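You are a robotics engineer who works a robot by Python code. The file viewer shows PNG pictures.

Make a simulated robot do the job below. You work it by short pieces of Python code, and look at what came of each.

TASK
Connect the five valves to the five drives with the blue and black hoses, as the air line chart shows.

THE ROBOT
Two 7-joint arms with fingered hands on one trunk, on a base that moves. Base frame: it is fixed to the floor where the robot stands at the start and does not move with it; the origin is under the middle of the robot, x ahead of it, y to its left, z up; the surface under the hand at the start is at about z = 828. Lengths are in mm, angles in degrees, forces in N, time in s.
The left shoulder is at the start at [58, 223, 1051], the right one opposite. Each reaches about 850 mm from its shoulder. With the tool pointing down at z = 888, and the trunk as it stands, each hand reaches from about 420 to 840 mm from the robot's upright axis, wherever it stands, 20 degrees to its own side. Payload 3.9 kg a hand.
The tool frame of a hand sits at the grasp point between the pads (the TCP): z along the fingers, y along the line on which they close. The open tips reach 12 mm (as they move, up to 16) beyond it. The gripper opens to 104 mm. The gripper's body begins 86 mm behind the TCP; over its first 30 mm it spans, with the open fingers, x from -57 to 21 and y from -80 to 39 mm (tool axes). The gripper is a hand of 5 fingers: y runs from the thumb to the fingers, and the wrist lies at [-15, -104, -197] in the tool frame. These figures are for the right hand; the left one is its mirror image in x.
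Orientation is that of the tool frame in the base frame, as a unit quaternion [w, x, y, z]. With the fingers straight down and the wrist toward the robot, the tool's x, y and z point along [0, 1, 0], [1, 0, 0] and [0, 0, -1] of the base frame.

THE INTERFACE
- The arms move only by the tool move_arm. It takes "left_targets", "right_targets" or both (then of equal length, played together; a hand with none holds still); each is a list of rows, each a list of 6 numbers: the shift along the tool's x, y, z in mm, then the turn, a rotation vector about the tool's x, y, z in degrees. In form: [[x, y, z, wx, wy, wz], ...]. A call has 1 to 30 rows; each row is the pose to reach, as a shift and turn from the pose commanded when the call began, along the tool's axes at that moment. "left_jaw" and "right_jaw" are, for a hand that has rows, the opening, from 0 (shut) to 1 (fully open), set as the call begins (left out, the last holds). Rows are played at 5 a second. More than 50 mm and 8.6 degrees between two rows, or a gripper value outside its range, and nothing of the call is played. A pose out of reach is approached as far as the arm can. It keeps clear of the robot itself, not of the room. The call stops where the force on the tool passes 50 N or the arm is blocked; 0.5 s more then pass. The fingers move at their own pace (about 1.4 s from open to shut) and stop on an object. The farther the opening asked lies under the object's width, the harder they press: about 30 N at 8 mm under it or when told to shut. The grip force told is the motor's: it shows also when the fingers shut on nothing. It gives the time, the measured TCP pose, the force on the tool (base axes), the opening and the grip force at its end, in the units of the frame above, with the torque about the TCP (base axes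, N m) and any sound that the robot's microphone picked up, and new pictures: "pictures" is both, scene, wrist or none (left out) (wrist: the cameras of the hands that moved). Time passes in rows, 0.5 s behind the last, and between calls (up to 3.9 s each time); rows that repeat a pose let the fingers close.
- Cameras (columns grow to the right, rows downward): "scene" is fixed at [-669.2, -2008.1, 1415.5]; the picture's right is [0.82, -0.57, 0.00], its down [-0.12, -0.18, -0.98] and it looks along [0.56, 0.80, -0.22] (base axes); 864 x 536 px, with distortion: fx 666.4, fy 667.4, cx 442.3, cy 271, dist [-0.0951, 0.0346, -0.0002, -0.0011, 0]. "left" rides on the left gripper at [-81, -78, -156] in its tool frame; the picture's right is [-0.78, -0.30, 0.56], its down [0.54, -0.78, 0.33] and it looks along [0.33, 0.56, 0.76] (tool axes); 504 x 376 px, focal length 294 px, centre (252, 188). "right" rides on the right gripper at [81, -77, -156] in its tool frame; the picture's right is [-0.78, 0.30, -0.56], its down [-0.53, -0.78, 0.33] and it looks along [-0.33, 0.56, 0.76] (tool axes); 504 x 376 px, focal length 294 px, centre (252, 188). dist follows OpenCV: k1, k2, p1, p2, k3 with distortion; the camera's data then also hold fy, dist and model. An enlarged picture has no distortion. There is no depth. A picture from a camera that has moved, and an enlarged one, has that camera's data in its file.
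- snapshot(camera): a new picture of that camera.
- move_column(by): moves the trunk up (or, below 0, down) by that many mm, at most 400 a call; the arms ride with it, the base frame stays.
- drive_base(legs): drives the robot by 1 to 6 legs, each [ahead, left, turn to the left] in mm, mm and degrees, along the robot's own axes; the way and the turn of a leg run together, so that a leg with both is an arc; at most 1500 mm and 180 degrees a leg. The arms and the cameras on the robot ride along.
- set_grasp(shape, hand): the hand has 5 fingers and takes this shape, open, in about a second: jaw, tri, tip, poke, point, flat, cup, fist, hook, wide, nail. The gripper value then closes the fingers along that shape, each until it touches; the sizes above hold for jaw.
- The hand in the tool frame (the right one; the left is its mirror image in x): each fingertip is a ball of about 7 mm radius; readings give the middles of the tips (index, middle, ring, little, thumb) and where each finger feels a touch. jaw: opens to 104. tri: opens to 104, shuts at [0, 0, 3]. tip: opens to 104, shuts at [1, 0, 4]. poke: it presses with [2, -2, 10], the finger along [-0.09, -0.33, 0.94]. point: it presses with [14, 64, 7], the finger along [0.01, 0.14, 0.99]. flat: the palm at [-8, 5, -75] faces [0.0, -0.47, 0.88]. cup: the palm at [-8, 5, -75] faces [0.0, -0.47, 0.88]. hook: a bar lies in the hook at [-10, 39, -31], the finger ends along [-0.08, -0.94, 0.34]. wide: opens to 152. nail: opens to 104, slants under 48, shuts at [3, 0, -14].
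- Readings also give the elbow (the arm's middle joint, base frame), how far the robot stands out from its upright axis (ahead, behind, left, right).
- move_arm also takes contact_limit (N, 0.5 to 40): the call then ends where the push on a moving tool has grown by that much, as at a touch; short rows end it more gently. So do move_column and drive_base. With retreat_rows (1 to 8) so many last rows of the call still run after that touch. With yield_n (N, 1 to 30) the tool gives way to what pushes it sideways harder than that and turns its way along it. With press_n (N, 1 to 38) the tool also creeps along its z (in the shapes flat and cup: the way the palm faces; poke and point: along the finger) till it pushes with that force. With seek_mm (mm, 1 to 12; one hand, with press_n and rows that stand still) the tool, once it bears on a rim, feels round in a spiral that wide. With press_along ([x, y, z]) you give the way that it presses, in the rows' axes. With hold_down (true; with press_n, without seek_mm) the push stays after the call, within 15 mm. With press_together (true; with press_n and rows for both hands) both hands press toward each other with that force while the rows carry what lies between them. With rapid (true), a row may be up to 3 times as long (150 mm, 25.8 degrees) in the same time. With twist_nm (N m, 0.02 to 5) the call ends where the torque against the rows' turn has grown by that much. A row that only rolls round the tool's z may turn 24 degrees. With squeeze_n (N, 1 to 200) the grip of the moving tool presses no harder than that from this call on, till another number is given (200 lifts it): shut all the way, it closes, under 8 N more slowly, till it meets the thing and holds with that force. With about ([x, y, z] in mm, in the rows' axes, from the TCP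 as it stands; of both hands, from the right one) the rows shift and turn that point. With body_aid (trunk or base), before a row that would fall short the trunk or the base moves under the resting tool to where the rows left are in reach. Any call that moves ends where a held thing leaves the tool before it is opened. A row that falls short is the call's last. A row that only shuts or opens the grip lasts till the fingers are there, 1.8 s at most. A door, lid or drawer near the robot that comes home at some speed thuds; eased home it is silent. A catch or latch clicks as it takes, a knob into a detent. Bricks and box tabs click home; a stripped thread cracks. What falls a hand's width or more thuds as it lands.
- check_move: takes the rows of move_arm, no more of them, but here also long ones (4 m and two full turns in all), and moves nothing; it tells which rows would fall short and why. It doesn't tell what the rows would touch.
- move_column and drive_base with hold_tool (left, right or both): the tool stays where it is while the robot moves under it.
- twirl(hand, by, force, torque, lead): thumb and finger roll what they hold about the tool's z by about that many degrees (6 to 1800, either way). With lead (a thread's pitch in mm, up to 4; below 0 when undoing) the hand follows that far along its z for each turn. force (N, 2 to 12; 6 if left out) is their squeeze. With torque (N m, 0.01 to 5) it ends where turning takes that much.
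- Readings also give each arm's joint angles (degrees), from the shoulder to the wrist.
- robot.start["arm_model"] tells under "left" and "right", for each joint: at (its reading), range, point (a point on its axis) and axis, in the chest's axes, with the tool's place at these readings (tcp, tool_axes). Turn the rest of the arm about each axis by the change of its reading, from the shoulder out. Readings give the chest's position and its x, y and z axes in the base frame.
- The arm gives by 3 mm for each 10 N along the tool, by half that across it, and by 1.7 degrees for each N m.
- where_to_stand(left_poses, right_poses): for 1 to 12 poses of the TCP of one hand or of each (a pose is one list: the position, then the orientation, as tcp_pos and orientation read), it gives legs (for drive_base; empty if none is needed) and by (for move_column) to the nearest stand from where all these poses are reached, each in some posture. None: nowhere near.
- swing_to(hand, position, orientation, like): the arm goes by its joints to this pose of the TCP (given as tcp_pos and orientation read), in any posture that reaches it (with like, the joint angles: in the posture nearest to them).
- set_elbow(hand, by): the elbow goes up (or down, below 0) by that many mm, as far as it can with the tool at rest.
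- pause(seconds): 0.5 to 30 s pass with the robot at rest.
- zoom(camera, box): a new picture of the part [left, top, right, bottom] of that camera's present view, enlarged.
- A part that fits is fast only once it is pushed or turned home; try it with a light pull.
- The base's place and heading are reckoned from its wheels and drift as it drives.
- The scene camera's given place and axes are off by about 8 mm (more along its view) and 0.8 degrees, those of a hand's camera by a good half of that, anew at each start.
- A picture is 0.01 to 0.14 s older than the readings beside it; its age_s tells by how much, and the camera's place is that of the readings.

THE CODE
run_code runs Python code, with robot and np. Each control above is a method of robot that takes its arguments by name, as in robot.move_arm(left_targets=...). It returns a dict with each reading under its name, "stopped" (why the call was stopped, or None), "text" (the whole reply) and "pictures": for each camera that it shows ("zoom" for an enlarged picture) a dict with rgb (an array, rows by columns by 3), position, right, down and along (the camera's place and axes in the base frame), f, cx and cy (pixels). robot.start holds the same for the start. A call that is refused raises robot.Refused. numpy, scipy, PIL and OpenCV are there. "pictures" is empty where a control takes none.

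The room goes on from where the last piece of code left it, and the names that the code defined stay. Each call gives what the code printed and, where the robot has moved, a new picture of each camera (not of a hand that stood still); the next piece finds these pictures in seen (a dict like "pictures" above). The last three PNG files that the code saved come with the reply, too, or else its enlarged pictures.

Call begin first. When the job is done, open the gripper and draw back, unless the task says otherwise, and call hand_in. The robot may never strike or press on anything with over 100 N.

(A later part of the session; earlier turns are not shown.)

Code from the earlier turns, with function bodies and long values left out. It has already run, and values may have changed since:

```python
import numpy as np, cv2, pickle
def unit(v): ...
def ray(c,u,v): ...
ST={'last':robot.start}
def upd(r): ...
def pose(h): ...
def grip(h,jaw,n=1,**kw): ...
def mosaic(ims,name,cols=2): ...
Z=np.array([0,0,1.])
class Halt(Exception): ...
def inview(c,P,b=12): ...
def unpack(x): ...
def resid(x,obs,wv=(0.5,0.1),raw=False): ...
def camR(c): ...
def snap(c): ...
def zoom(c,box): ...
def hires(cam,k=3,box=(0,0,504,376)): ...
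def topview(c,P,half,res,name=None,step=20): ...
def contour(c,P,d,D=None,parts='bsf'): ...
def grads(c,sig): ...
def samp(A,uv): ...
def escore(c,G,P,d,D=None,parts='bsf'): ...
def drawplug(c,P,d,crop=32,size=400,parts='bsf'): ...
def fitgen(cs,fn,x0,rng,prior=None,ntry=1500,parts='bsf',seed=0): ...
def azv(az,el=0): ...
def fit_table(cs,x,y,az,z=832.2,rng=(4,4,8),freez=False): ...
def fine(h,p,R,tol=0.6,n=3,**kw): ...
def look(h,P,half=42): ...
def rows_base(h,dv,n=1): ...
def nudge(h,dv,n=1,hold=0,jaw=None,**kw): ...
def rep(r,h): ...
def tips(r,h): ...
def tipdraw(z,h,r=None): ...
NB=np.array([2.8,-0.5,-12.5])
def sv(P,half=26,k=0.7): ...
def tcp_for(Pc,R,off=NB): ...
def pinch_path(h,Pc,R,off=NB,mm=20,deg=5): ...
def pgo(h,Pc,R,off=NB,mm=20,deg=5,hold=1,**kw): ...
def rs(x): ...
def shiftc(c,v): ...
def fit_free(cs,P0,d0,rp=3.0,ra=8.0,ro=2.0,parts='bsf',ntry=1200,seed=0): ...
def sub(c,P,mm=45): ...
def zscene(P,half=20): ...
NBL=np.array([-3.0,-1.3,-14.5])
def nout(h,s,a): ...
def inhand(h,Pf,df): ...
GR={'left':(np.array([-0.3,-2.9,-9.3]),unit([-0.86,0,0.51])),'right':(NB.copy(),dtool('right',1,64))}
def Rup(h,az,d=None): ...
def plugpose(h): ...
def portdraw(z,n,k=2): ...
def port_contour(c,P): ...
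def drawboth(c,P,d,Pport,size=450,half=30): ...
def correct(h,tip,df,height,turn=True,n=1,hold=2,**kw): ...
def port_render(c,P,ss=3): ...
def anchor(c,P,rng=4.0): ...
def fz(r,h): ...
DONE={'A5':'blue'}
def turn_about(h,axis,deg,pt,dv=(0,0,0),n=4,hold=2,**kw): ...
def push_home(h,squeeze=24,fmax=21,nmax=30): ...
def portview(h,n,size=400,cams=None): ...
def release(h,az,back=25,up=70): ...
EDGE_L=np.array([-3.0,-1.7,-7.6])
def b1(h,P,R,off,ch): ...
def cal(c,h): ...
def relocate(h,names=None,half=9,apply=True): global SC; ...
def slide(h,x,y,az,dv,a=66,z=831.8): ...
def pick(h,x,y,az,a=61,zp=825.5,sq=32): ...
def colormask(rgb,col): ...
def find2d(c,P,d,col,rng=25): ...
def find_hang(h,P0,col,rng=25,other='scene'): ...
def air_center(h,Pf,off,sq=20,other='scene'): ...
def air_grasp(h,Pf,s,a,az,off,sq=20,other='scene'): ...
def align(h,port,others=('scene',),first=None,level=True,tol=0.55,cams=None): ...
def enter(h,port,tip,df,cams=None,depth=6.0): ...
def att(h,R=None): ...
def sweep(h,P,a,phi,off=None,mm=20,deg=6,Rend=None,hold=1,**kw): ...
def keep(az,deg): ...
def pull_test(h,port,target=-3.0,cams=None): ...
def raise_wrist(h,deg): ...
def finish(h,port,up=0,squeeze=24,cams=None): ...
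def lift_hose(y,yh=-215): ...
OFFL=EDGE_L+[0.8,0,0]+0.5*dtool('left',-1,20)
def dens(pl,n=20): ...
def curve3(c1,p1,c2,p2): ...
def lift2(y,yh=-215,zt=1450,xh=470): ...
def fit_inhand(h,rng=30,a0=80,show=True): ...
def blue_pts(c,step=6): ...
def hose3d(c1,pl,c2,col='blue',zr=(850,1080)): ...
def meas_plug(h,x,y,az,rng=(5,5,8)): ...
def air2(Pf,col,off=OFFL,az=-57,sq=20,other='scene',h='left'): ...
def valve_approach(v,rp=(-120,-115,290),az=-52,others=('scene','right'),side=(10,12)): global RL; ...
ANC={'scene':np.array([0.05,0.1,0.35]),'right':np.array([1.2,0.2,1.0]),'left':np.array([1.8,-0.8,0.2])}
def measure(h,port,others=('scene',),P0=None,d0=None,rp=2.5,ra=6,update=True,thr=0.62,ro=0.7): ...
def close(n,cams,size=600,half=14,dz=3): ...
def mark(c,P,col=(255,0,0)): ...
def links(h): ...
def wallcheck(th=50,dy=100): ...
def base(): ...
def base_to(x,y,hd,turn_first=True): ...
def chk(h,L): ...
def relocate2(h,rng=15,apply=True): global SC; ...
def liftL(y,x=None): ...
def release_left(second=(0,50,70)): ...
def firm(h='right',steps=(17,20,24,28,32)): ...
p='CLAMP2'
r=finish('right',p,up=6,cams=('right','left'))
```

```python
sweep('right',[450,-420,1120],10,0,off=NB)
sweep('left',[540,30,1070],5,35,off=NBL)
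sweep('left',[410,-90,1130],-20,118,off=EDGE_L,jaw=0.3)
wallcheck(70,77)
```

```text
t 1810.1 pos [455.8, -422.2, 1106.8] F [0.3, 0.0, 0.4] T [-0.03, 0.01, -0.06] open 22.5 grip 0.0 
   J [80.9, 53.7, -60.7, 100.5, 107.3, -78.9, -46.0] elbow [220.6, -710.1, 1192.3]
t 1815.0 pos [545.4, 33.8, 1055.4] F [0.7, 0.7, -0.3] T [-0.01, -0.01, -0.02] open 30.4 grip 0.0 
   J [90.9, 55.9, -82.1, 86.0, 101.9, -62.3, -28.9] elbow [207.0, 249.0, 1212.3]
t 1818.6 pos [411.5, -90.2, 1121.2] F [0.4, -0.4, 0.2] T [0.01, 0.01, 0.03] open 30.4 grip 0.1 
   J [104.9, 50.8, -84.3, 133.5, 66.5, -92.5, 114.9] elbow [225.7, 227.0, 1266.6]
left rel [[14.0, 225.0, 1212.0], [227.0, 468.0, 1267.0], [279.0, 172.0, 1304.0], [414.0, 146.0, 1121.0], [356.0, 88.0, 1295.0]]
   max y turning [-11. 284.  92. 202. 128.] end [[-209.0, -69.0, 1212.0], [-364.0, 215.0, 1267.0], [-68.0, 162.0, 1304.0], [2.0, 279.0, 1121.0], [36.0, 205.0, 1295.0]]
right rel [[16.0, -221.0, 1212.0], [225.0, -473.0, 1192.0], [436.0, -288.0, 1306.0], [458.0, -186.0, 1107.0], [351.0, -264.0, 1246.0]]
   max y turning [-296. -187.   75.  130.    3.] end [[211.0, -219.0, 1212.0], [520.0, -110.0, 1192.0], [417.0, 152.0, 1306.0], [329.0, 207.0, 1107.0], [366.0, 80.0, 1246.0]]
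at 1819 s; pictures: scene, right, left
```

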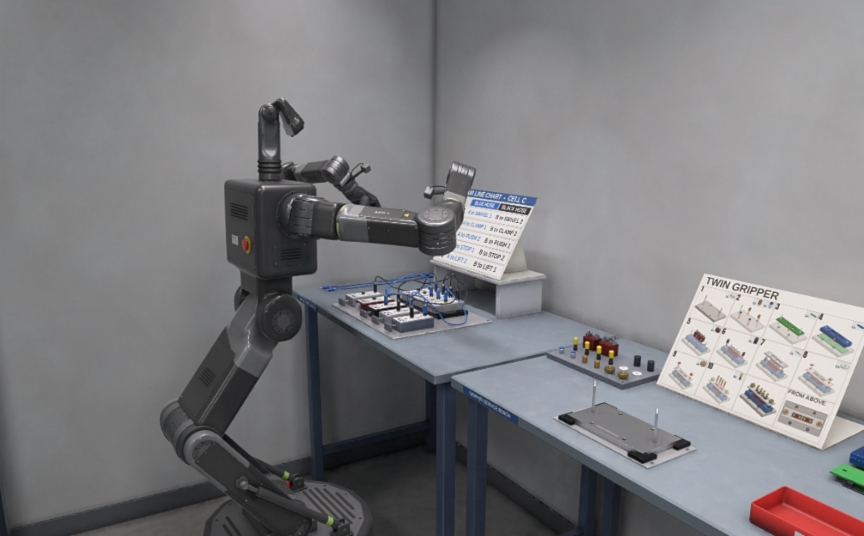

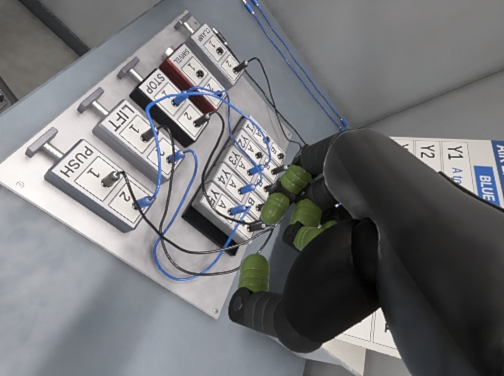

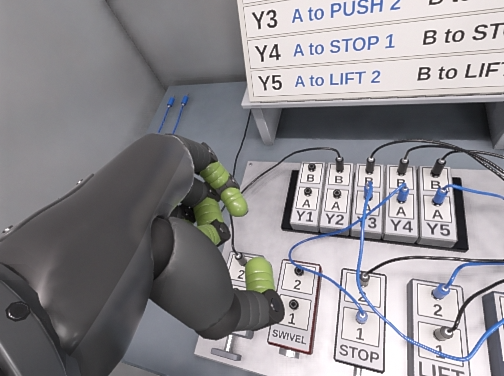

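```python
base_to(0,-160,70)
sweep('right',[430,240,1020],-15,10,off=NB)
sweep('right',[468,268,915],-29,-3,off=NB)
t1,im1=meas_plug('right',424,272,177,rng=(8,8,10))
t2,im2=meas_plug('right',424,320,177,rng=(8,8,10))
mosaic([im1,im2,snap('right')['rgb']],'a.png',cols=3)
```

```text
base [-1.1, -162.3, 70.0] None L elbow [-356.5, 211.3, 1266.6] chest [-8.4, -185.0, 1211.5] []
t 1827.0 pos [428.0, 240.7, 1007.7] F [-0.3, -0.1, 0.2] T [0.03, 0.01, 0.01] open 22.5 grip 0.1 
   J [73.4, 59.1, -67.5, 88.8, 96.6, -60.6, -1.0] elbow [529.5, -149.0, 1161.2]
t 1828.8 pos [463.6, 270.8, 903.0] F [-0.1, -0.1, -0.4] T [-0.01, -0.02, -0.01] open 22.5 grip 0.1 
   J [60.2, 53.2, -65.6, 69.7, 107.6, -48.4, -8.2] elbow [513.7, -135.4, 1113.0]
  plug [423.29 273.7  177.63] 0.38
  plug [422.22 317.75 177.4 ] 0.4
at 1829 s; pictures: scene, right, left, a.png
```

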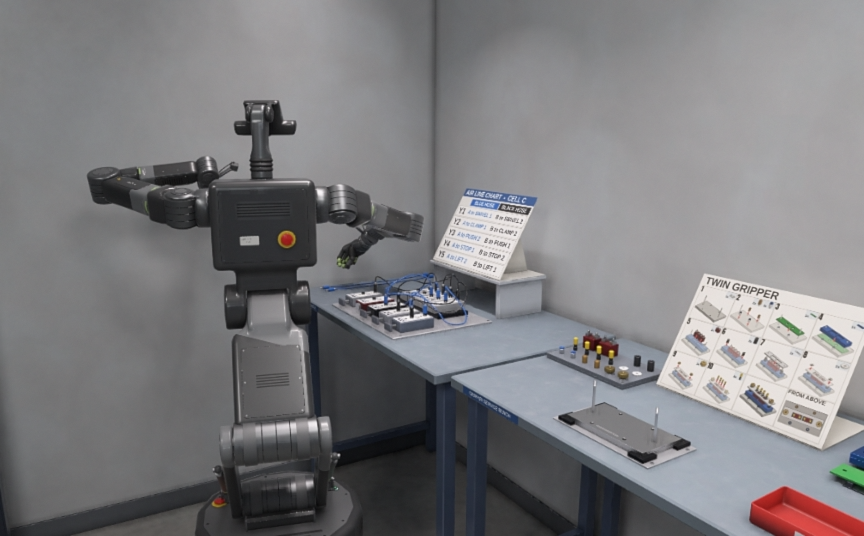

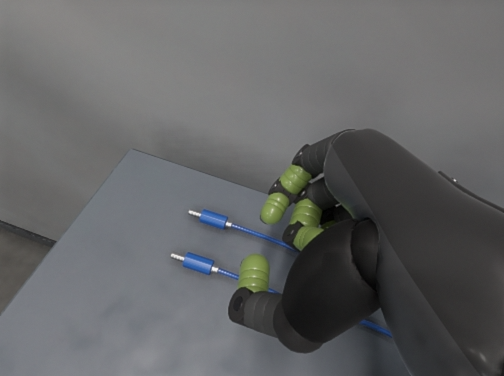

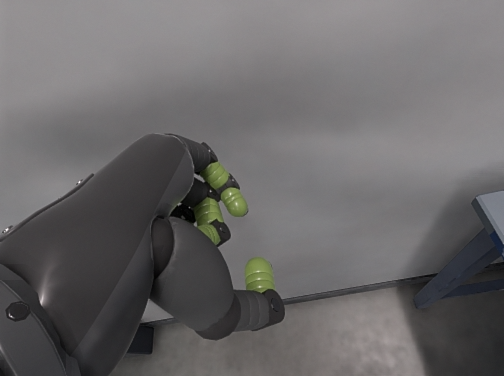

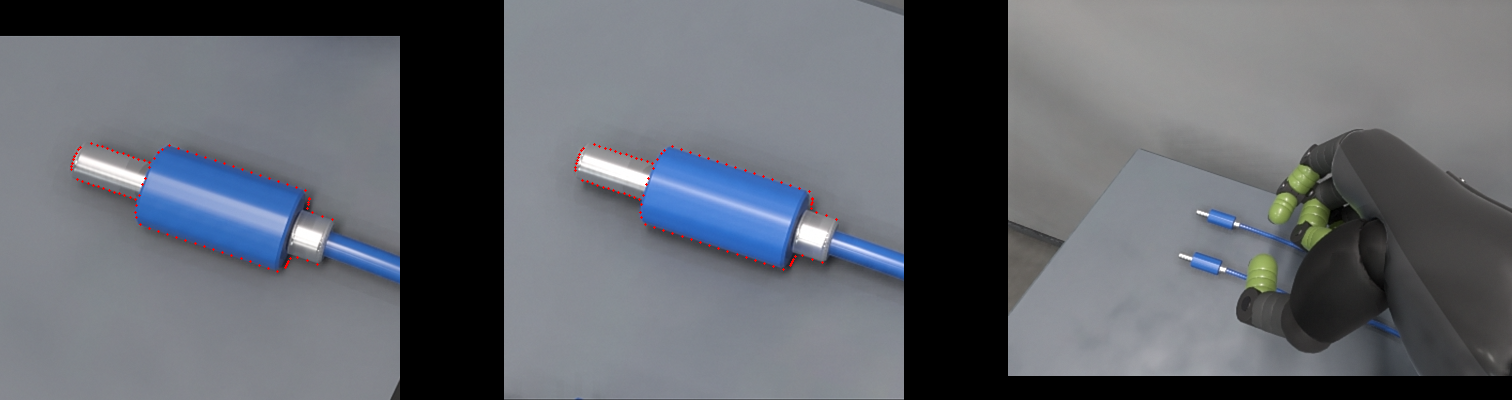

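```python
upd(robot.set_grasp(shape='tip',hand='right'))
slide('right',t1[0],t1[1],t1[2],[0,-25,0])
sweep('right',[468,250,915],-29,3,off=NB)
t1,im1=meas_plug('right',424,250,183,rng=(8,12,14))
mosaic([im1,snap('right')['rgb']],'a.png',cols=3)
```

```text
t 1831.2 pos [426.4, 272.6, 865.0] F [-0.2, -0.25, -0.14] T [0.01, 0.01, -0.01] open 25.1 grip 0.0 
   J [58.5, 51.6, -70.1, 76.1, 96.8, -41.0, 0.3] elbow [508.0, -131.5, 1102.9]
t 1833.2 pos [424.8, 274.0, 833.4] F [-0.5, 0.7, 1.4] T [0.02, 0.01, -0.02] open 23.2 grip 0.2 
t 1835.7 pos [424.3, 244.4, 833.8] F [0.2, 0.5, -0.1] T [0.0, 0.01, -0.01] open 23.2 grip 0.0 
t 1839.2 pos [464.9, 250.4, 904.4] F [-0.2, 0.1, -0.5] T [-0.01, -0.01, 0.01] open 23.2 grip 0.0 
   J [59.0, 54.2, -63.3, 69.3, 111.4, -53.9, -16.7] elbow [517.8, -143.7, 1110.4]
  plug [424.52 249.85 187.1 ] 0.37
at 1839 s; pictures: scene, right, a.png
```

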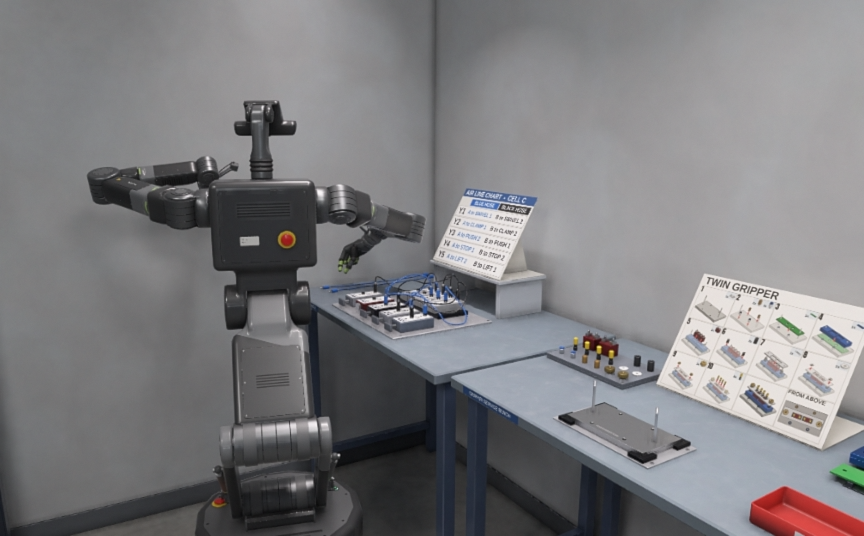

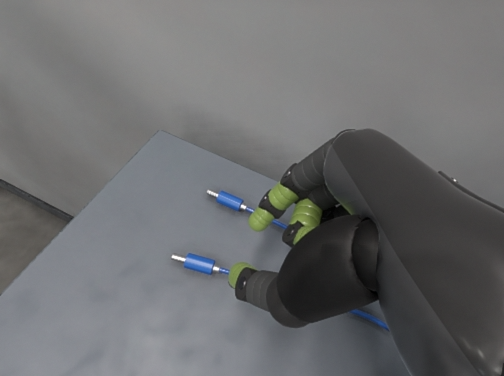

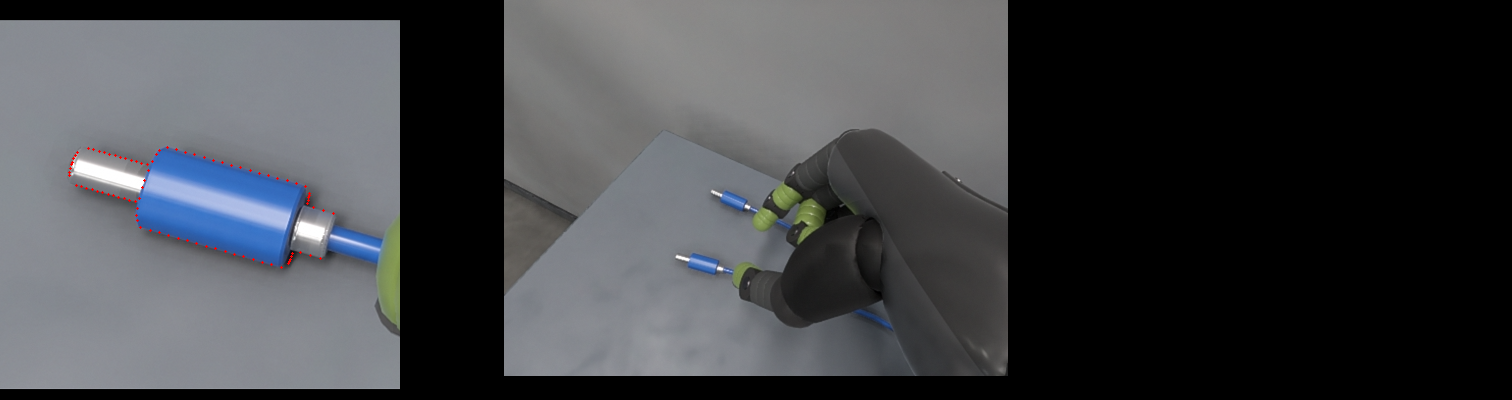

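```python
pick('right',t1[0],t1[1],t1[2],sq=14)
```

```text
t 1842.4 pos [462.8, 253.7, 858.0] F [-0.1, 0.39, -0.09] T [0.01, 0.0, 0.01] open 26.2 grip 1.0 
   J [57.0, 48.8, -63.8, 59.7, 114.8, -55.3, -27.3] elbow [498.7, -122.8, 1093.1]
  plug [423.31 249.18 187.11] 0.39
t 1848.3 pos [421.1, 250.6, 814.3] F [0.0, 0.8, 0.2] T [-0.04, 0.01, -0.02] open 25.0 grip 0.0 ["stopped in row 16 (right hand): the force on the tool changed by as much as was asked; the commanded pose now lies on the row's line, as far along as the tool got"]
   tips [3.5, 18.2, -14.2] [1.5, -20.2, -14.5] touch [None, None, None, None, [-2.0, -22.4, -6.6]]
  height over plan 1.1
t 1850.7 pos [420.7, 250.3, 812.9] F [-0.18, -0.16, 3.16] T [-0.01, 0.0, 0.0] open 8.4 grip 5.1 
   tips [4.6, 9.9, -13.9] [3.3, -14.2, -15.9] touch [[2.1, 7.2, -12.5], None, None, None, [1.7, -8.0, -14.3]]
t 1854.1 pos [422.3, 251.8, 828.4] F [0.15, 0.01, -0.29] T [0.0, 0.0, -0.02] open 6.5 grip 6.6 
   tips [4.0, 9.2, -14.3] [2.5, -13.0, -14.9] touch [[1.9, 3.6, -10.6], None, None, None, [3.0, -8.0, -12.1]]
at 1854 s; pictures: scene, right, a.png
```

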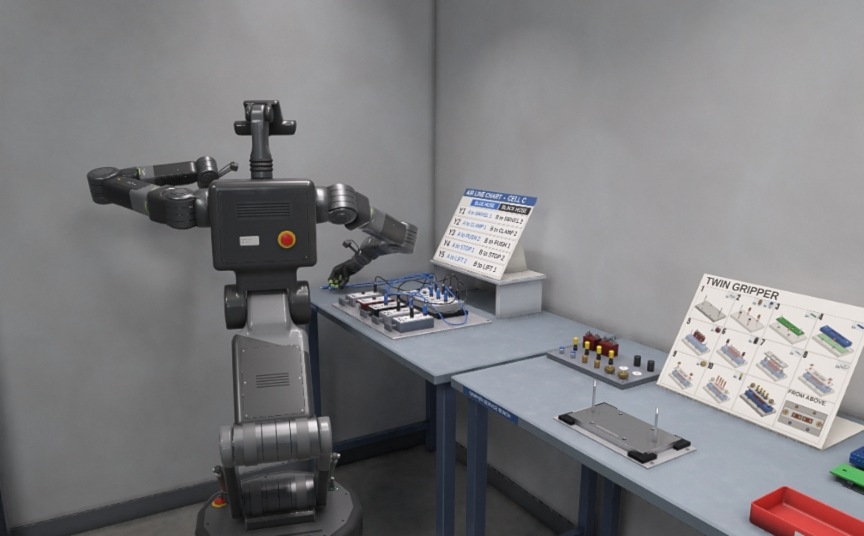

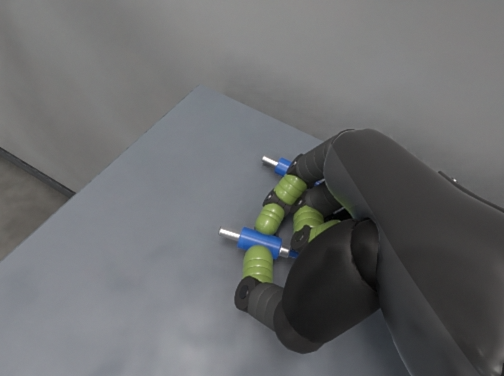

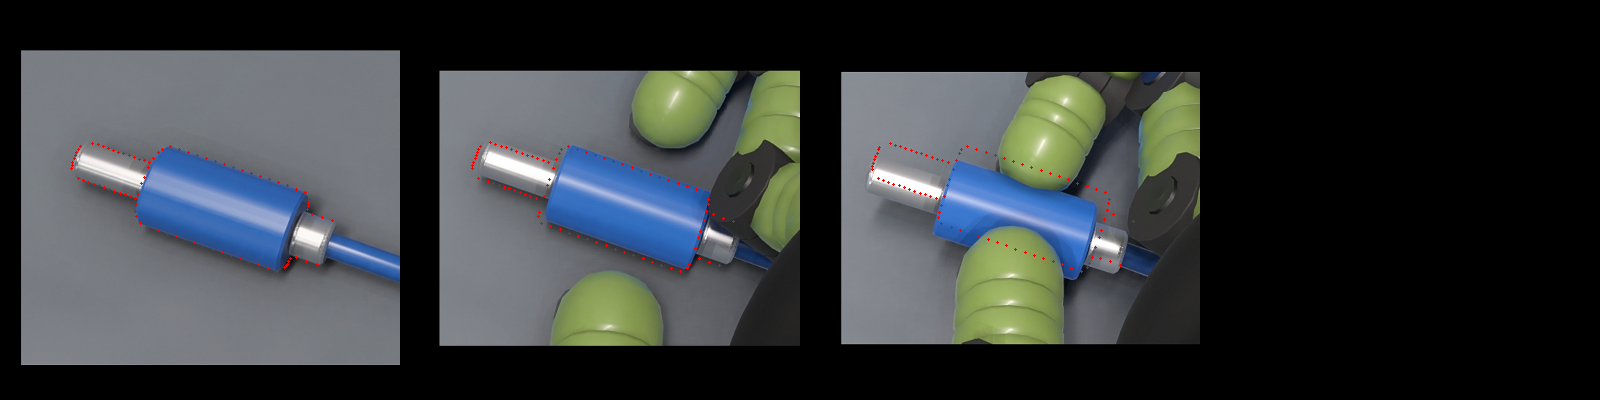

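```python
firm()
liftL(252)
if ST['last']['right_opening']<2.5: raise Halt('lost')
base_to(2,-237,0,turn_first=False)
sweep('left',[455,-85,1100],-20,118,off=EDGE_L)
relocate2('left')
pr=pose('right')[0]; print(pr)
Pf,df,ims,scs,_=find_hang('left',pr+[37,6,-377],'blue',rng=16)
mosaic(list(ims)+[snap('left')['rgb']],'a.png',cols=3)
```

```text
17 6.4 6.9 | 20 5.4 9.2 | 24 5.4 10.7 | 28 5.3 12.2 | 32 5.3 13.6 |    tips [3.0, 8.9, -13.2] [2.5, -11.3, -14.5] touch [[2.3, 4.0, -8.8], None, None, None, [4.4, -9.0, -11.0]]
t 1858.1 pos [447.6, 250.4, 916.5] F [0.6, -0.3, 0.3] T [-0.03, 0.0, 0.0] open 5.3 grip 13.2 
   J [65.2, 56.0, -69.6, 82.6, 93.1, -52.2, -13.3] elbow [523.5, -143.5, 1133.5]
t 1860.8 pos [500.1, 251.7, 1026.4] F [-1.0, -0.4, 0.1] T [0.02, 0.01, -0.02] open 5.3 grip 13.9 
   J [68.8, 69.9, -69.2, 106.2, 64.7, -37.9, -37.2] elbow [539.2, -212.3, 1169.5]
t 1863.9 pos [503.2, 249.1, 1215.6] F [-0.1, -0.6, -1.0] T [0.0, 0.01, -0.03] open 5.3 grip 13.3 
   J [85.4, 70.0, -58.7, 99.7, 95.8, -53.3, -70.7] elbow [546.0, -210.8, 1210.6]
t 1871.8 pos [137.9, 298.1, 1447.4] F [-0.4, 0.1, 0.2] T [-0.01, -0.03, 0.03] open 5.5 grip 13.5 
   J [115.2, 23.2, -57.1, 83.7, 98.1, -66.3, -58.4] elbow [417.1, -5.7, 1348.1]
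base [2.8, -240.5, -0.4] None L elbow [236.0, 228.0, 1265.9] chest [-19.6, -237.6, 1212.3] []
t 1878.5 pos [456.6, -86.6, 1091.9] F [0.3, -0.1, -0.3] T [0.0, 0.03, 0.0] open 30.4 grip 0.0 
   J [99.6, 50.8, -87.1, 127.9, 59.2, -87.5, 112.1] elbow [239.6, 226.5, 1246.8]
  seen [('A1', [1.1, 3.5]), ('B1', [1.2, 3.6]), ('A2', [1.2, 3.6]), ('SWIVEL1', [1.2, 3.2])]
relocate n 4 shift [1.17 3.48 0.  ] turn 0.10 res 0.08
[ 484.2 -212.2 1447.7]
  coarse [ 523.43 -216.18 1067.12] [10.1 10.1] 0.11 0.0
  fine [ 524.58 -213.7  1064.96] [ 0.13 -0.04 -0.99] -0.29 [0.22, 0.03]
at 1889 s; pictures: scene, right, left, a.png
```

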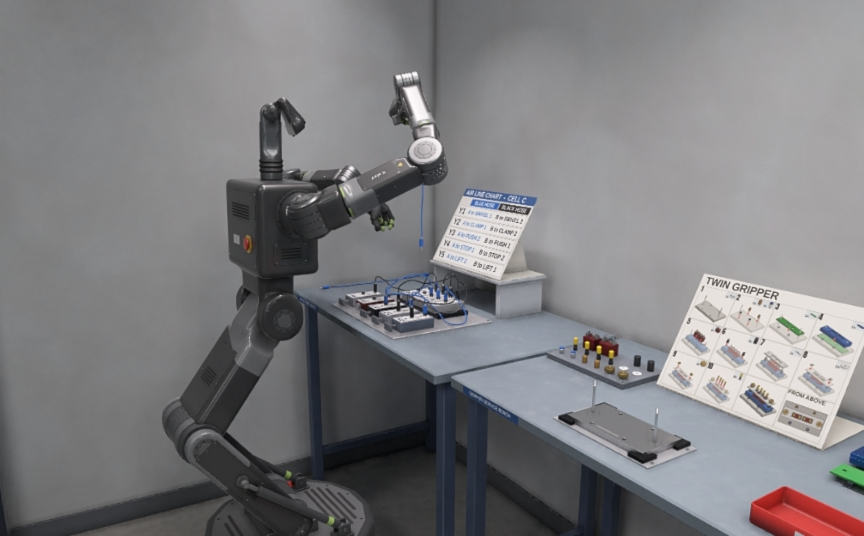

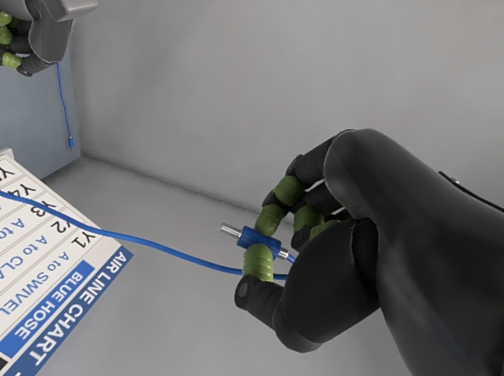

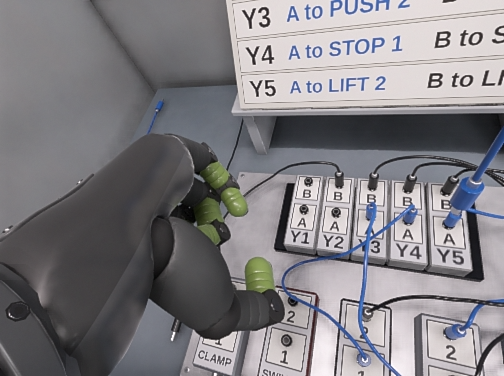

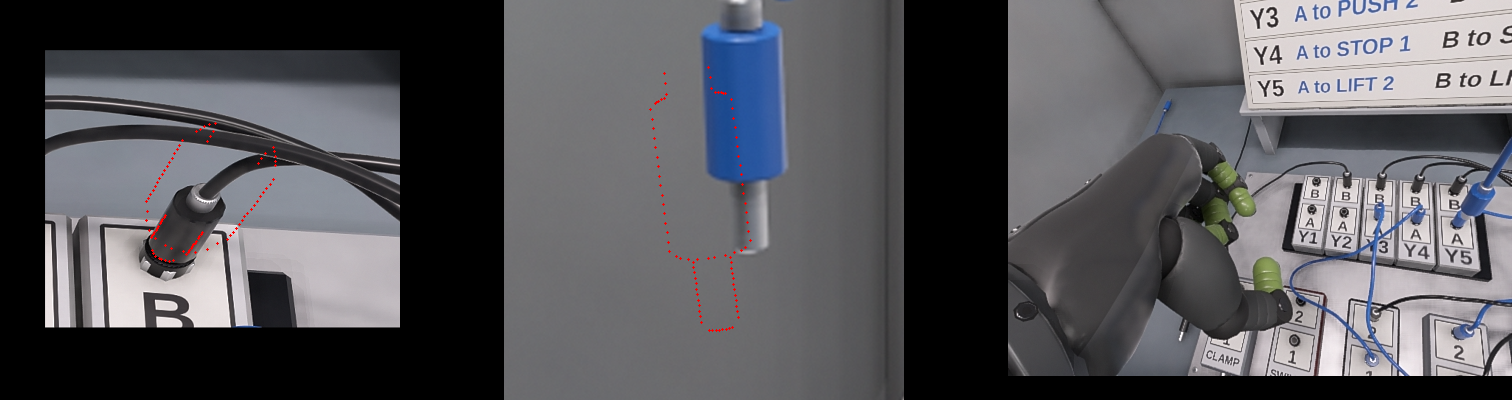

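```python
upd(robot.pause(seconds=4))
c=snap('left'); d=ray(c,465,194)[-1]
P0=c['position']+d*(1072-c['position'][2])/d[2]; print(P0)
Pf,df,ims,scs,_=find_hang('left',P0,'blue',rng=20)
mosaic(list(ims)+[snap('left')['rgb']],'a.png',cols=3)
```

```text
[ 506.65 -214.99 1072.  ]
  coarse [ 515.09 -215.04 1069.7 ] [0.1 0.1] 0.44 0.58
  fine [ 515.15 -214.98 1069.74] [-0.01  0.01 -1.  ] 0.2 [0.44, 0.34]
at 1894 s; pictures: scene, a.png
```

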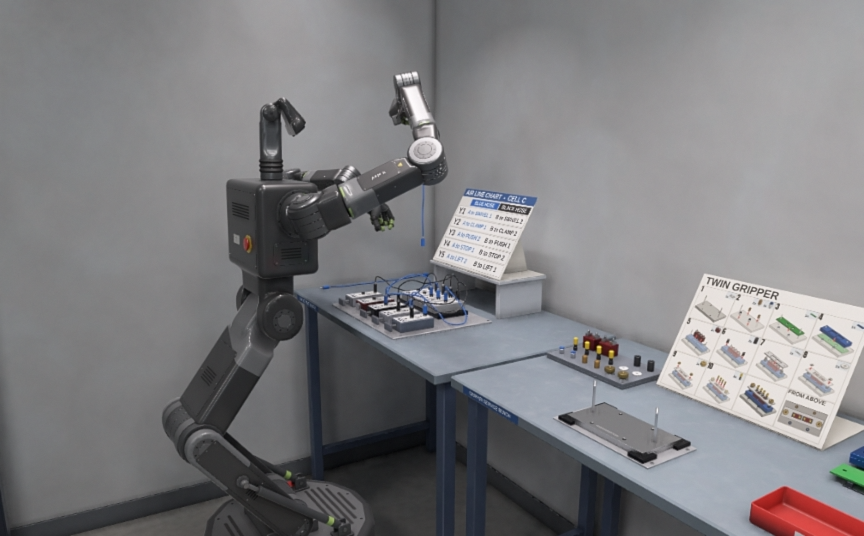

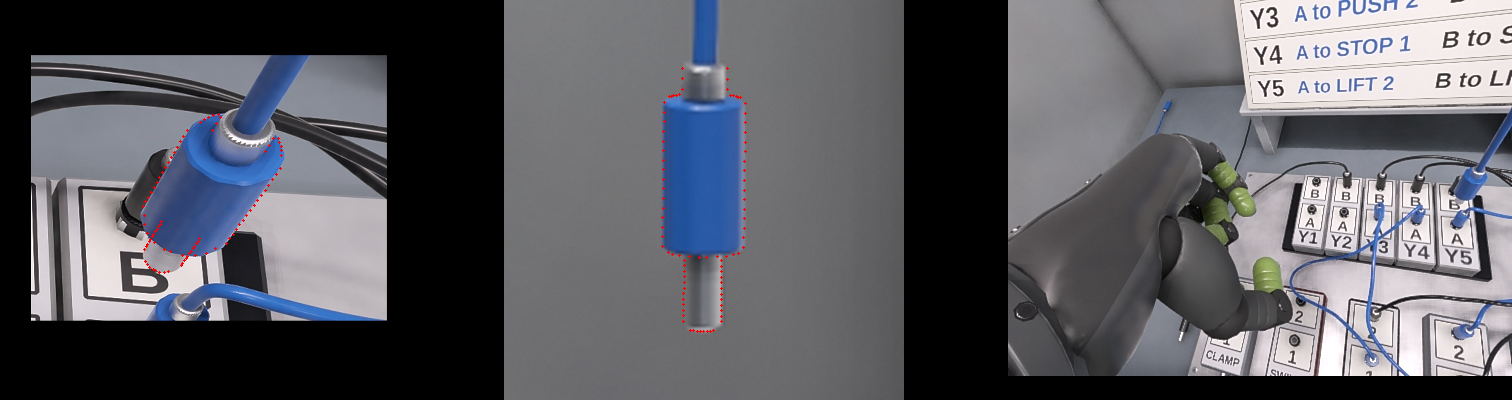

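```python
air2(Pf,'blue')
```

```text
t 1896.2 pos [493.3, -176.7, 1063.5] F [0.3, -0.1, 0.6] T [0.01, 0.01, -0.01] open 31.8 grip 0.1 
   J [95.5, 30.7, -88.9, 115.0, 53.7, -93.4, 122.5] elbow [312.1, 133.3, 1234.3]
  coarse [ 515.33 -216.49 1070.59] [0.8 0.8] 0.41 0.6
  fine [ 515.59 -216.91 1070.48] [-0.01 -0.01 -1.  ] -1.35 [0.34, 0.36]
t 1898.5 pos [515.5, -215.7, 1065.4] F [0.21, 0.21, -0.4] T [0.01, -0.02, -0.01] open 31.8 grip 0.1 
   J [94.9, 23.2, -88.5, 106.3, 52.8, -92.8, 121.5] elbow [328.6, 94.7, 1235.4]
  coarse [ 518.73 -212.77 1066.19] [0.1 0.1] 0.36 0.67
  fine [ 519.44 -211.88 1065.79] [ 0.02  0.02 -1.  ] -0.12 [0.38, 0.39]
  coarse [ 519.63 -212.33 1066.03] [0. 0.] 0.4 0.68
  fine [ 519.68 -212.01 1065.8 ] [ 0.03  0.03 -1.  ] -0.02 [0.4, 0.41]
  dv [ 5.79  4.12 -7.  ]
  coarse [ 518.85 -212.98 1066.17] [0.4 0.4] 0.47 0.53
  fine [ 518.33 -212.85 1066.15] [-0.01 -0.02 -1.  ] 0.68 [0.42, 0.39]
  coarse [ 518.89 -212.9  1066.28] [0.5 0.5] 0.47 0.52
  fine [ 518.36 -212.83 1066.14] [-0.01 -0.02 -1.  ] 0.68 [0.42, 0.39]
  dv [-2.12  0.43  0.75]
  coarse [ 519.59 -213.38 1066.33] [0.3 0.3] 0.43 0.59
  fine [ 519.59 -213.84 1066.26] [-0.   -0.01 -1.  ] -0.88 [0.4, 0.39]
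  coarse [ 519.36 -213.45 1066.45] [0.4 0.4] 0.44 0.58
  fine [ 519.62 -213.87 1066.26] [-0.01 -0.01 -1.  ] -0.87 [0.41, 0.37]
  dv [ 1.14 -1.79 -0.03]
  coarse [ 520.95 -213.32 1060.22] [0.4 0.4] 0.36 0.58
  fine [ 520.63 -213.76 1060.59] [-0.01 -0.02 -1.  ] -0.38 [0.38, 0.4]
  coarse [ 521.12 -213.1  1062.5 ] [0.2 0.2] 0.41 0.61
  fine [ 520.73 -213.85 1062.95] [-0.02 -0.04 -1.  ] -0.36 [0.41, 0.39]
  coarse [ 520.9 -213.1 1064.9] [0. 0.] 0.43 0.6
  fine [ 520.76 -213.27 1064.8 ] [-0.   -0.02 -1.  ] -0.34 [0.38, 0.38]
  coarse [ 520.8  -213.02 1064.97] [0.1 0.1] 0.4 0.62
  fine [ 520.77 -213.19 1064.86] [-0.01 -0.02 -1.  ] -0.31 [0.39, 0.37]
  dv [ 1.8  -0.36 -0.86]
  coarse [ 521.02 -211.9  1064.81] [0.3 0.3] 0.43 0.53
  fine [ 520.71 -212.31 1064.68] [-0.01 -0.02 -1.  ] 0.2 [0.43, 0.38]
  coarse [ 521.01 -212.21 1064.83] [0.2 0.2] 0.45 0.53
  fine [ 520.71 -212.21 1064.67] [-0.01 -0.02 -1.  ] 0.26 [0.42, 0.38]
  dv [ 0.65  1.51 -1.72]
Traceback (most recent call last):
  File "code247", line 1, in <module>
    air2(Pf,'blue')
    ~~~~^^^^^^^^^^^
  File "code148", line 15, in air2
    else: mosaic(ims,'a.png'); raise Halt('no settle')
                               ^^^^^^^^^^^^^^^^^^^^^^^
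Halt: no settle
at 1921 s; pictures: scene, left, a.png
```

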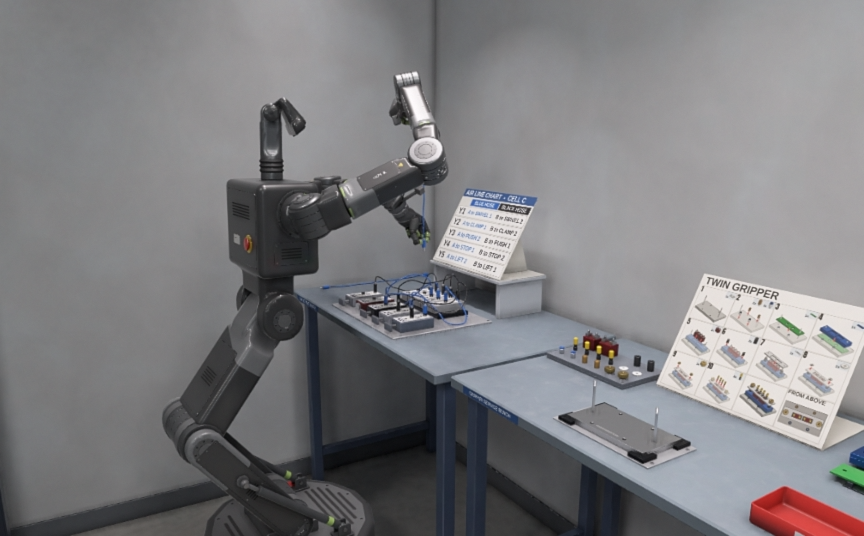

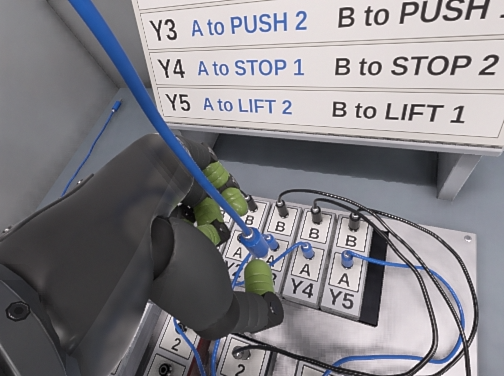

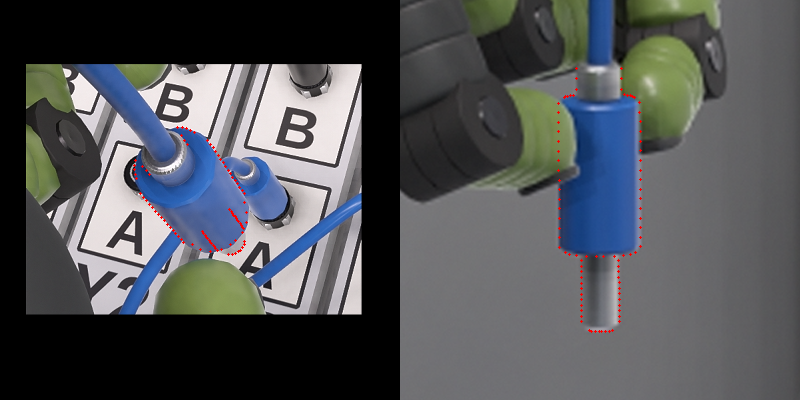

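```python
def air_close(Pf,col,off=OFFL,sq=20,other='scene',h='left',tries=3):
    for i in range(tries):
        Pf,df,ims,scs,_=find_hang(h,Pf,col,rng=8,other=other)
        p_,R=pose(h); dv=Pf-(p_+R@off); print('  dv',dv)
        if min(scs)<0.25: mosaic(ims,'a.png'); raise Halt('poor fit')
        if abs(dv@azv(att(h)[1]))<1.3 and np.linalg.norm(dv)<2.8: break
        r=nudge(h,dv*0.7,n=3,hold=2)
    else: raise Halt('no settle')
    tiles=list(ims); r=grip(h,0.18,n=2)
    for f in (5,12,sq):
        r=grip(h,0,n=6,squeeze_n=f)
        if r[h+'_opening']<2 or r['stopped']: break
    rep(r,h); tips(r,h)
    z1=look(h,Pf); z2=zscene(Pf)
    P,d,o,scs,ims=fit_free([z1,z2],Pf,-Z,rp=4,ra=8); print('  ',P,d,round(o,2),scs)
    GR[h]=inhand(h,P,d); mosaic(tiles+ims,'a.png',4)
    if r[h+'_opening']<2: raise Halt('missed')
print(ST['last']['right_opening'],ST['last']['right_touch'])
air_close(np.array([520.7,-212.2,1064.7]),'blue')
```

```text
4.1 [[2.0, 4.2, -11.1], None, None, None, [1.1, -6.8, -9.2]]
  coarse [ 520.45 -212.94 1065.01] [0.2 0.2] 0.44 0.53
  fine [ 519.98 -213.26 1064.88] [-0.   -0.02 -1.  ] 0.28 [0.43, 0.36]
  dv [-0.89 -0.19  0.59]
t 1926.9 pos [522.6, -212.6, 1056.9] F [0.1, -0.22, 0.26] T [0.03, -0.01, 0.01] open 4.8 grip 20.3 
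   tips [-3.0, 8.9, -13.3] [-1.8, -12.1, -15.4] touch [[-2.5, 5.3, -11.5], None, None, None, [-3.3, -7.2, -10.9]]
   [ 522.64 -212.44 1064.73] [ 0.02  0.1  -0.99] 0.48 [0.24, 0.29]
   in tool [-2.59  0.14 -7.39] [0.41 0.07 0.91] a=24.5
at 1927 s; pictures: scene, left, a.png
```

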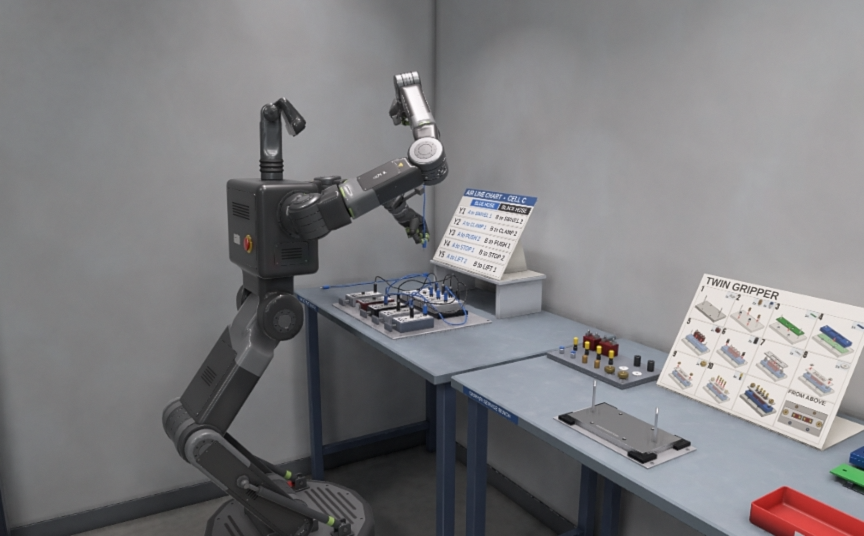

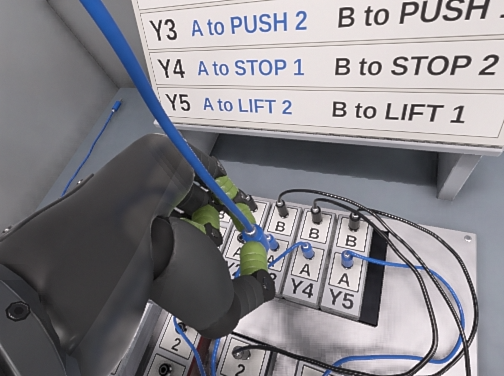

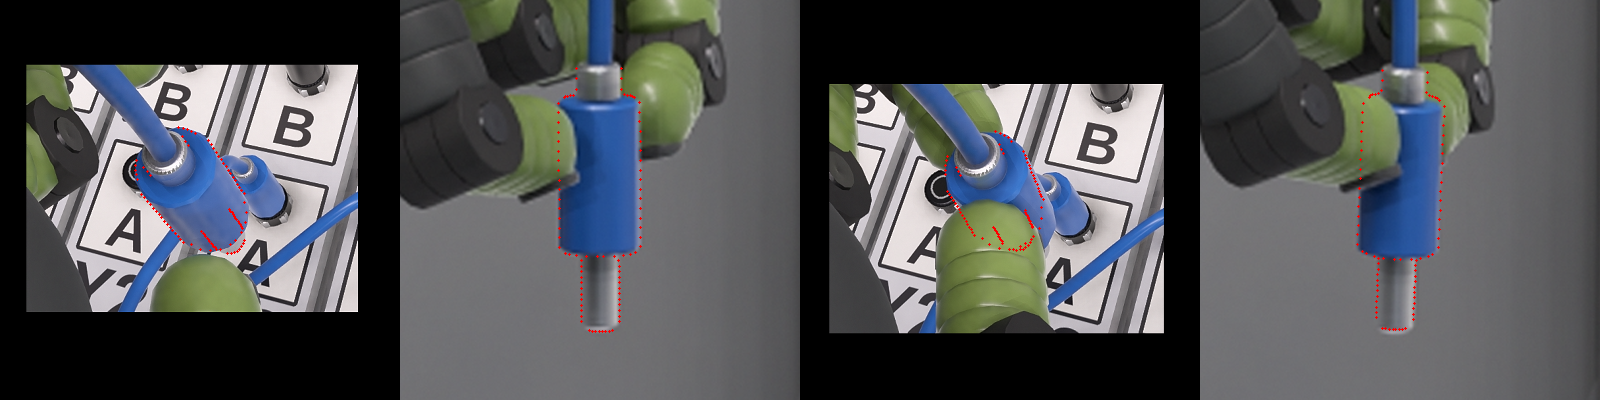

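```python
v='A2'
sweep('right',[460,-265,1320],61,20)
GR['left']=(GR['left'][0],unit([0.38,0.02,0.92]))
m=valve_approach(v,rp=(-120,-115,290),side=(12,26))
```

```text
t 1929.4 pos [472.1, -256.0, 1317.0] F [1.0, 0.1, 0.7] T [0.02, 0.01, -0.02] open 4.5 grip 13.8 
   J [99.4, 39.0, -58.5, 109.2, 91.9, -56.7, -54.3] elbow [272.5, -652.8, 1261.8]
t 1931.5 pos [588.0, -79.2, 1021.7] F [0.2, 0.3, 0.2] T [0.01, 0.01, -0.02] open 4.8 grip 20.5 
   J [90.0, 40.4, -91.6, 100.4, 48.5, -75.8, 112.2] elbow [281.0, 181.7, 1212.3]
t 1933.9 pos [472.8, -236.7, 1215.5] F [-0.4, 0.1, -0.7] T [0.01, 0.01, -0.01] open 4.5 grip 13.9 
   J [88.8, 39.5, -65.3, 119.9, 69.5, -50.3, -40.0] elbow [277.1, -657.6, 1211.8]
t 1937.2 pos [593.0, -90.9, 959.5] F [-0.8, 0.2, 0.3] T [-0.03, 0.0, -0.01] open 4.8 grip 20.1 
   J [85.2, 37.3, -95.5, 96.6, 43.1, -71.3, 116.1] elbow [291.9, 163.4, 1186.4]
t 1938.2 pos [481.6, -236.2, 1167.1] F [0.2, -0.2, 0.9] T [-0.01, -0.01, 0.0] open 4.4 grip 13.6 
   J [83.3, 40.4, -68.8, 121.0, 62.0, -46.1, -38.7] elbow [274.0, -657.2, 1187.3]
t 1940.9 pos [593.2, -101.3, 909.6] F [-0.3, -0.1, 0.4] T [0.01, 0.01, -0.03] open 4.8 grip 20.2 
   J [80.9, 34.8, -98.1, 93.8, 37.8, -68.1, 120.5] elbow [298.3, 158.2, 1160.3]
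t 1942.7 pos [581.6, -127.3, 905.1] F [-0.18, 0.3, -0.14] T [-0.02, 0.01, -0.03] open 4.8 grip 20.2 
   J [79.7, 31.8, -97.6, 94.9, 36.1, -71.2, 123.3] elbow [305.2, 138.1, 1151.7]
  meas tip [-2.07 -1.54  7.7 ] dir [-0.01  0.02 -1.  ] off 1.20 [0.23, 0.19, 0.27] anch [(0.41, array([ 1.6,  0.4, -0.8])), (0.89, array([0.1, 0.2, 0.7])), (0.89, array([-1.7, -0.1, -1.5]))] | tool [-1.83 -0.86 -4.69] a=23.5
at 1943 s; pictures: scene, right, left, b.png, a.png
```

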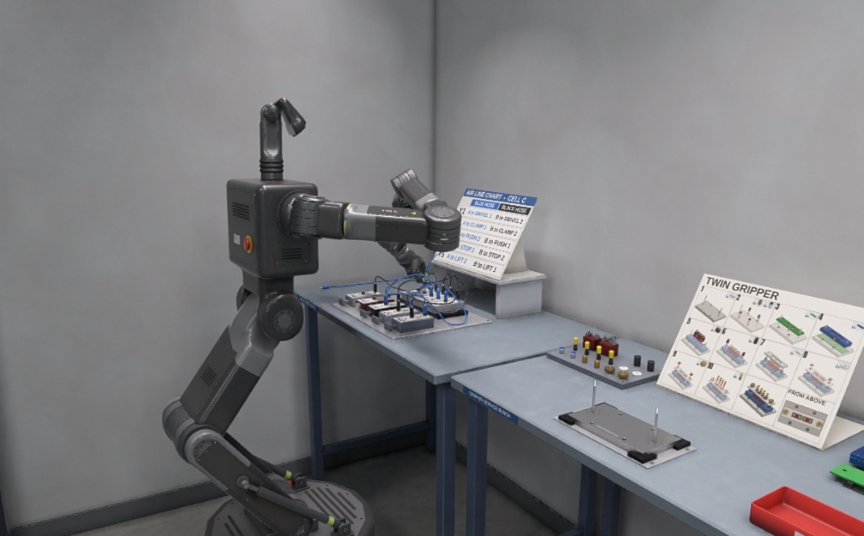

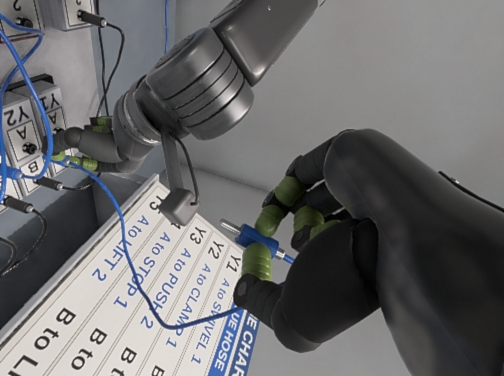

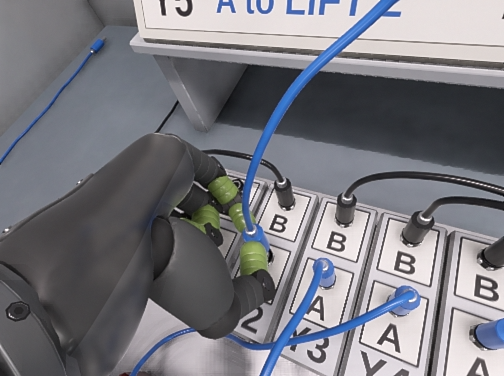

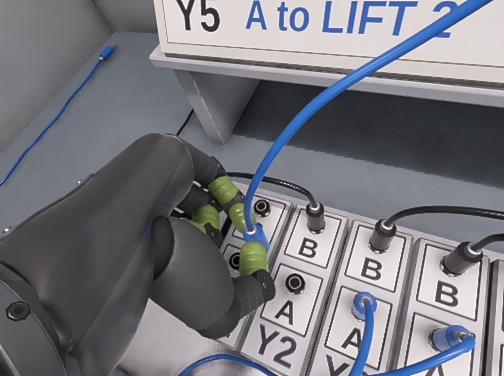

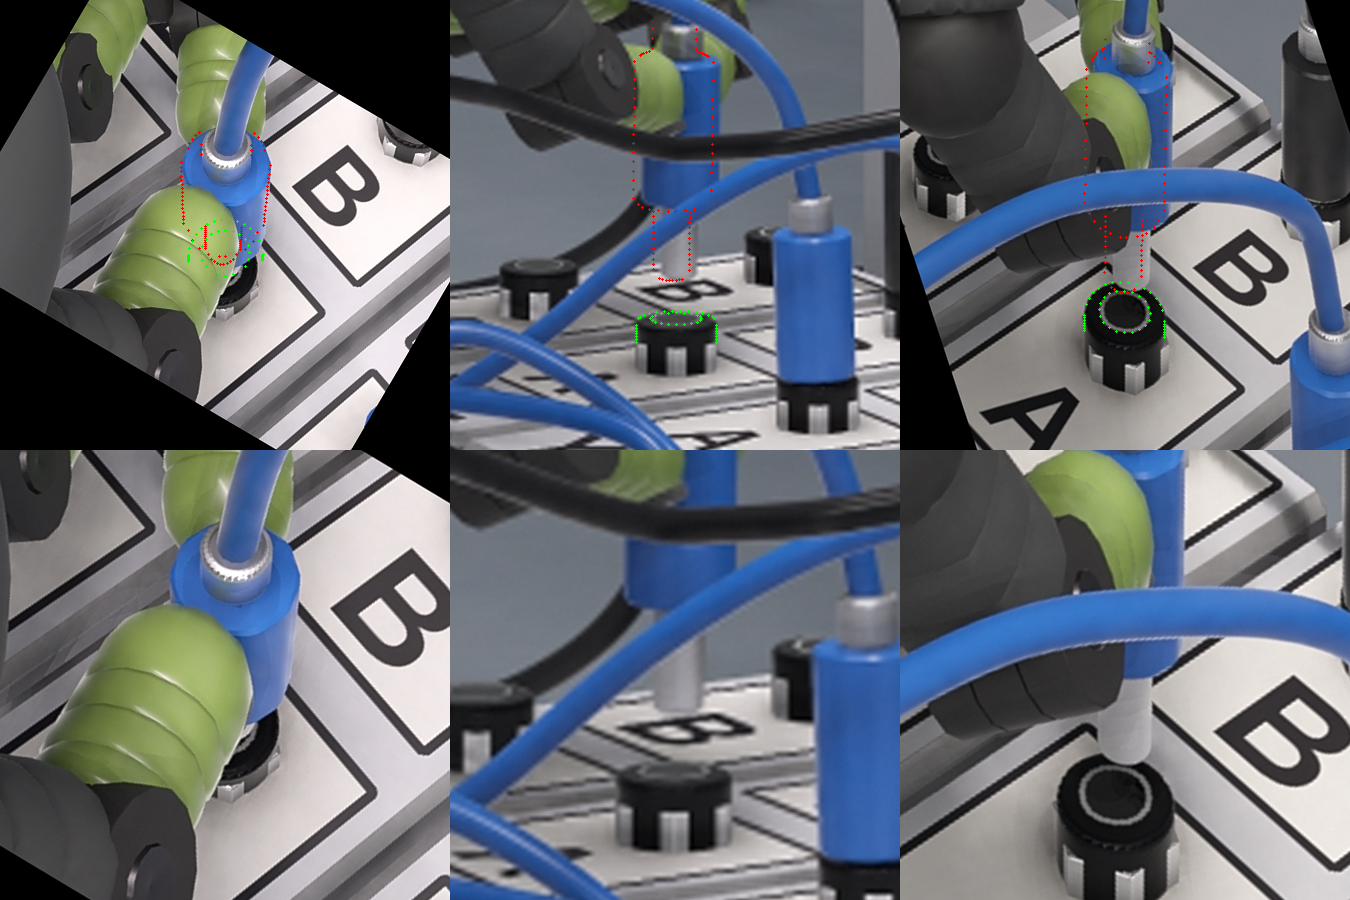

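```python
ANC['left']=np.zeros(3)
m=measure('left',v,others=('scene','right'))
r=correct('left',np.array([-1.0,-2.0,7.5]),unit(m[1]*[.6,.6,1]),3.0,turn=True,n=2,contact_limit=4); rep(r,'left')
m=measure('left',v,others=('scene','right'))
mosaic(list(m[2])+close(v,('left','scene','right'),size=560),'a.png',cols=3)
```

```text
meas tip [-2.16 -2.88  7.73] dir [-0.04 -0.02 -1.  ] off 0.38 [0.23, 0.19, 0.25] anch [(0.41, array([0., 0., 0.])), (0.89, array([0. , 0.2, 0.7])), (0.89, array([-1.7, -0.1, -1.5]))] | tool [-2.25 -1.87 -5.33] a=23.1
t 1943.7 pos [581.8, -125.3, 899.1] F [-0.15, -0.52, -0.33] T [0.02, 0.01, -0.01] open 4.8 grip 20.1 
  meas tip [ 0.45 -0.14  3.34] dir [-0.    0.02 -1.  ] off -0.84 [0.24, 0.22, 0.24] anch [(0.5, array([0., 0., 0.])), (0.9, array([0. , 0.2, 0.7])), (0.85, array([-1.7, -0.1, -1.5]))] | tool [-3.87 -0.85 -6.46] a=23.7
at 1944 s; pictures: scene, left, a.png
```

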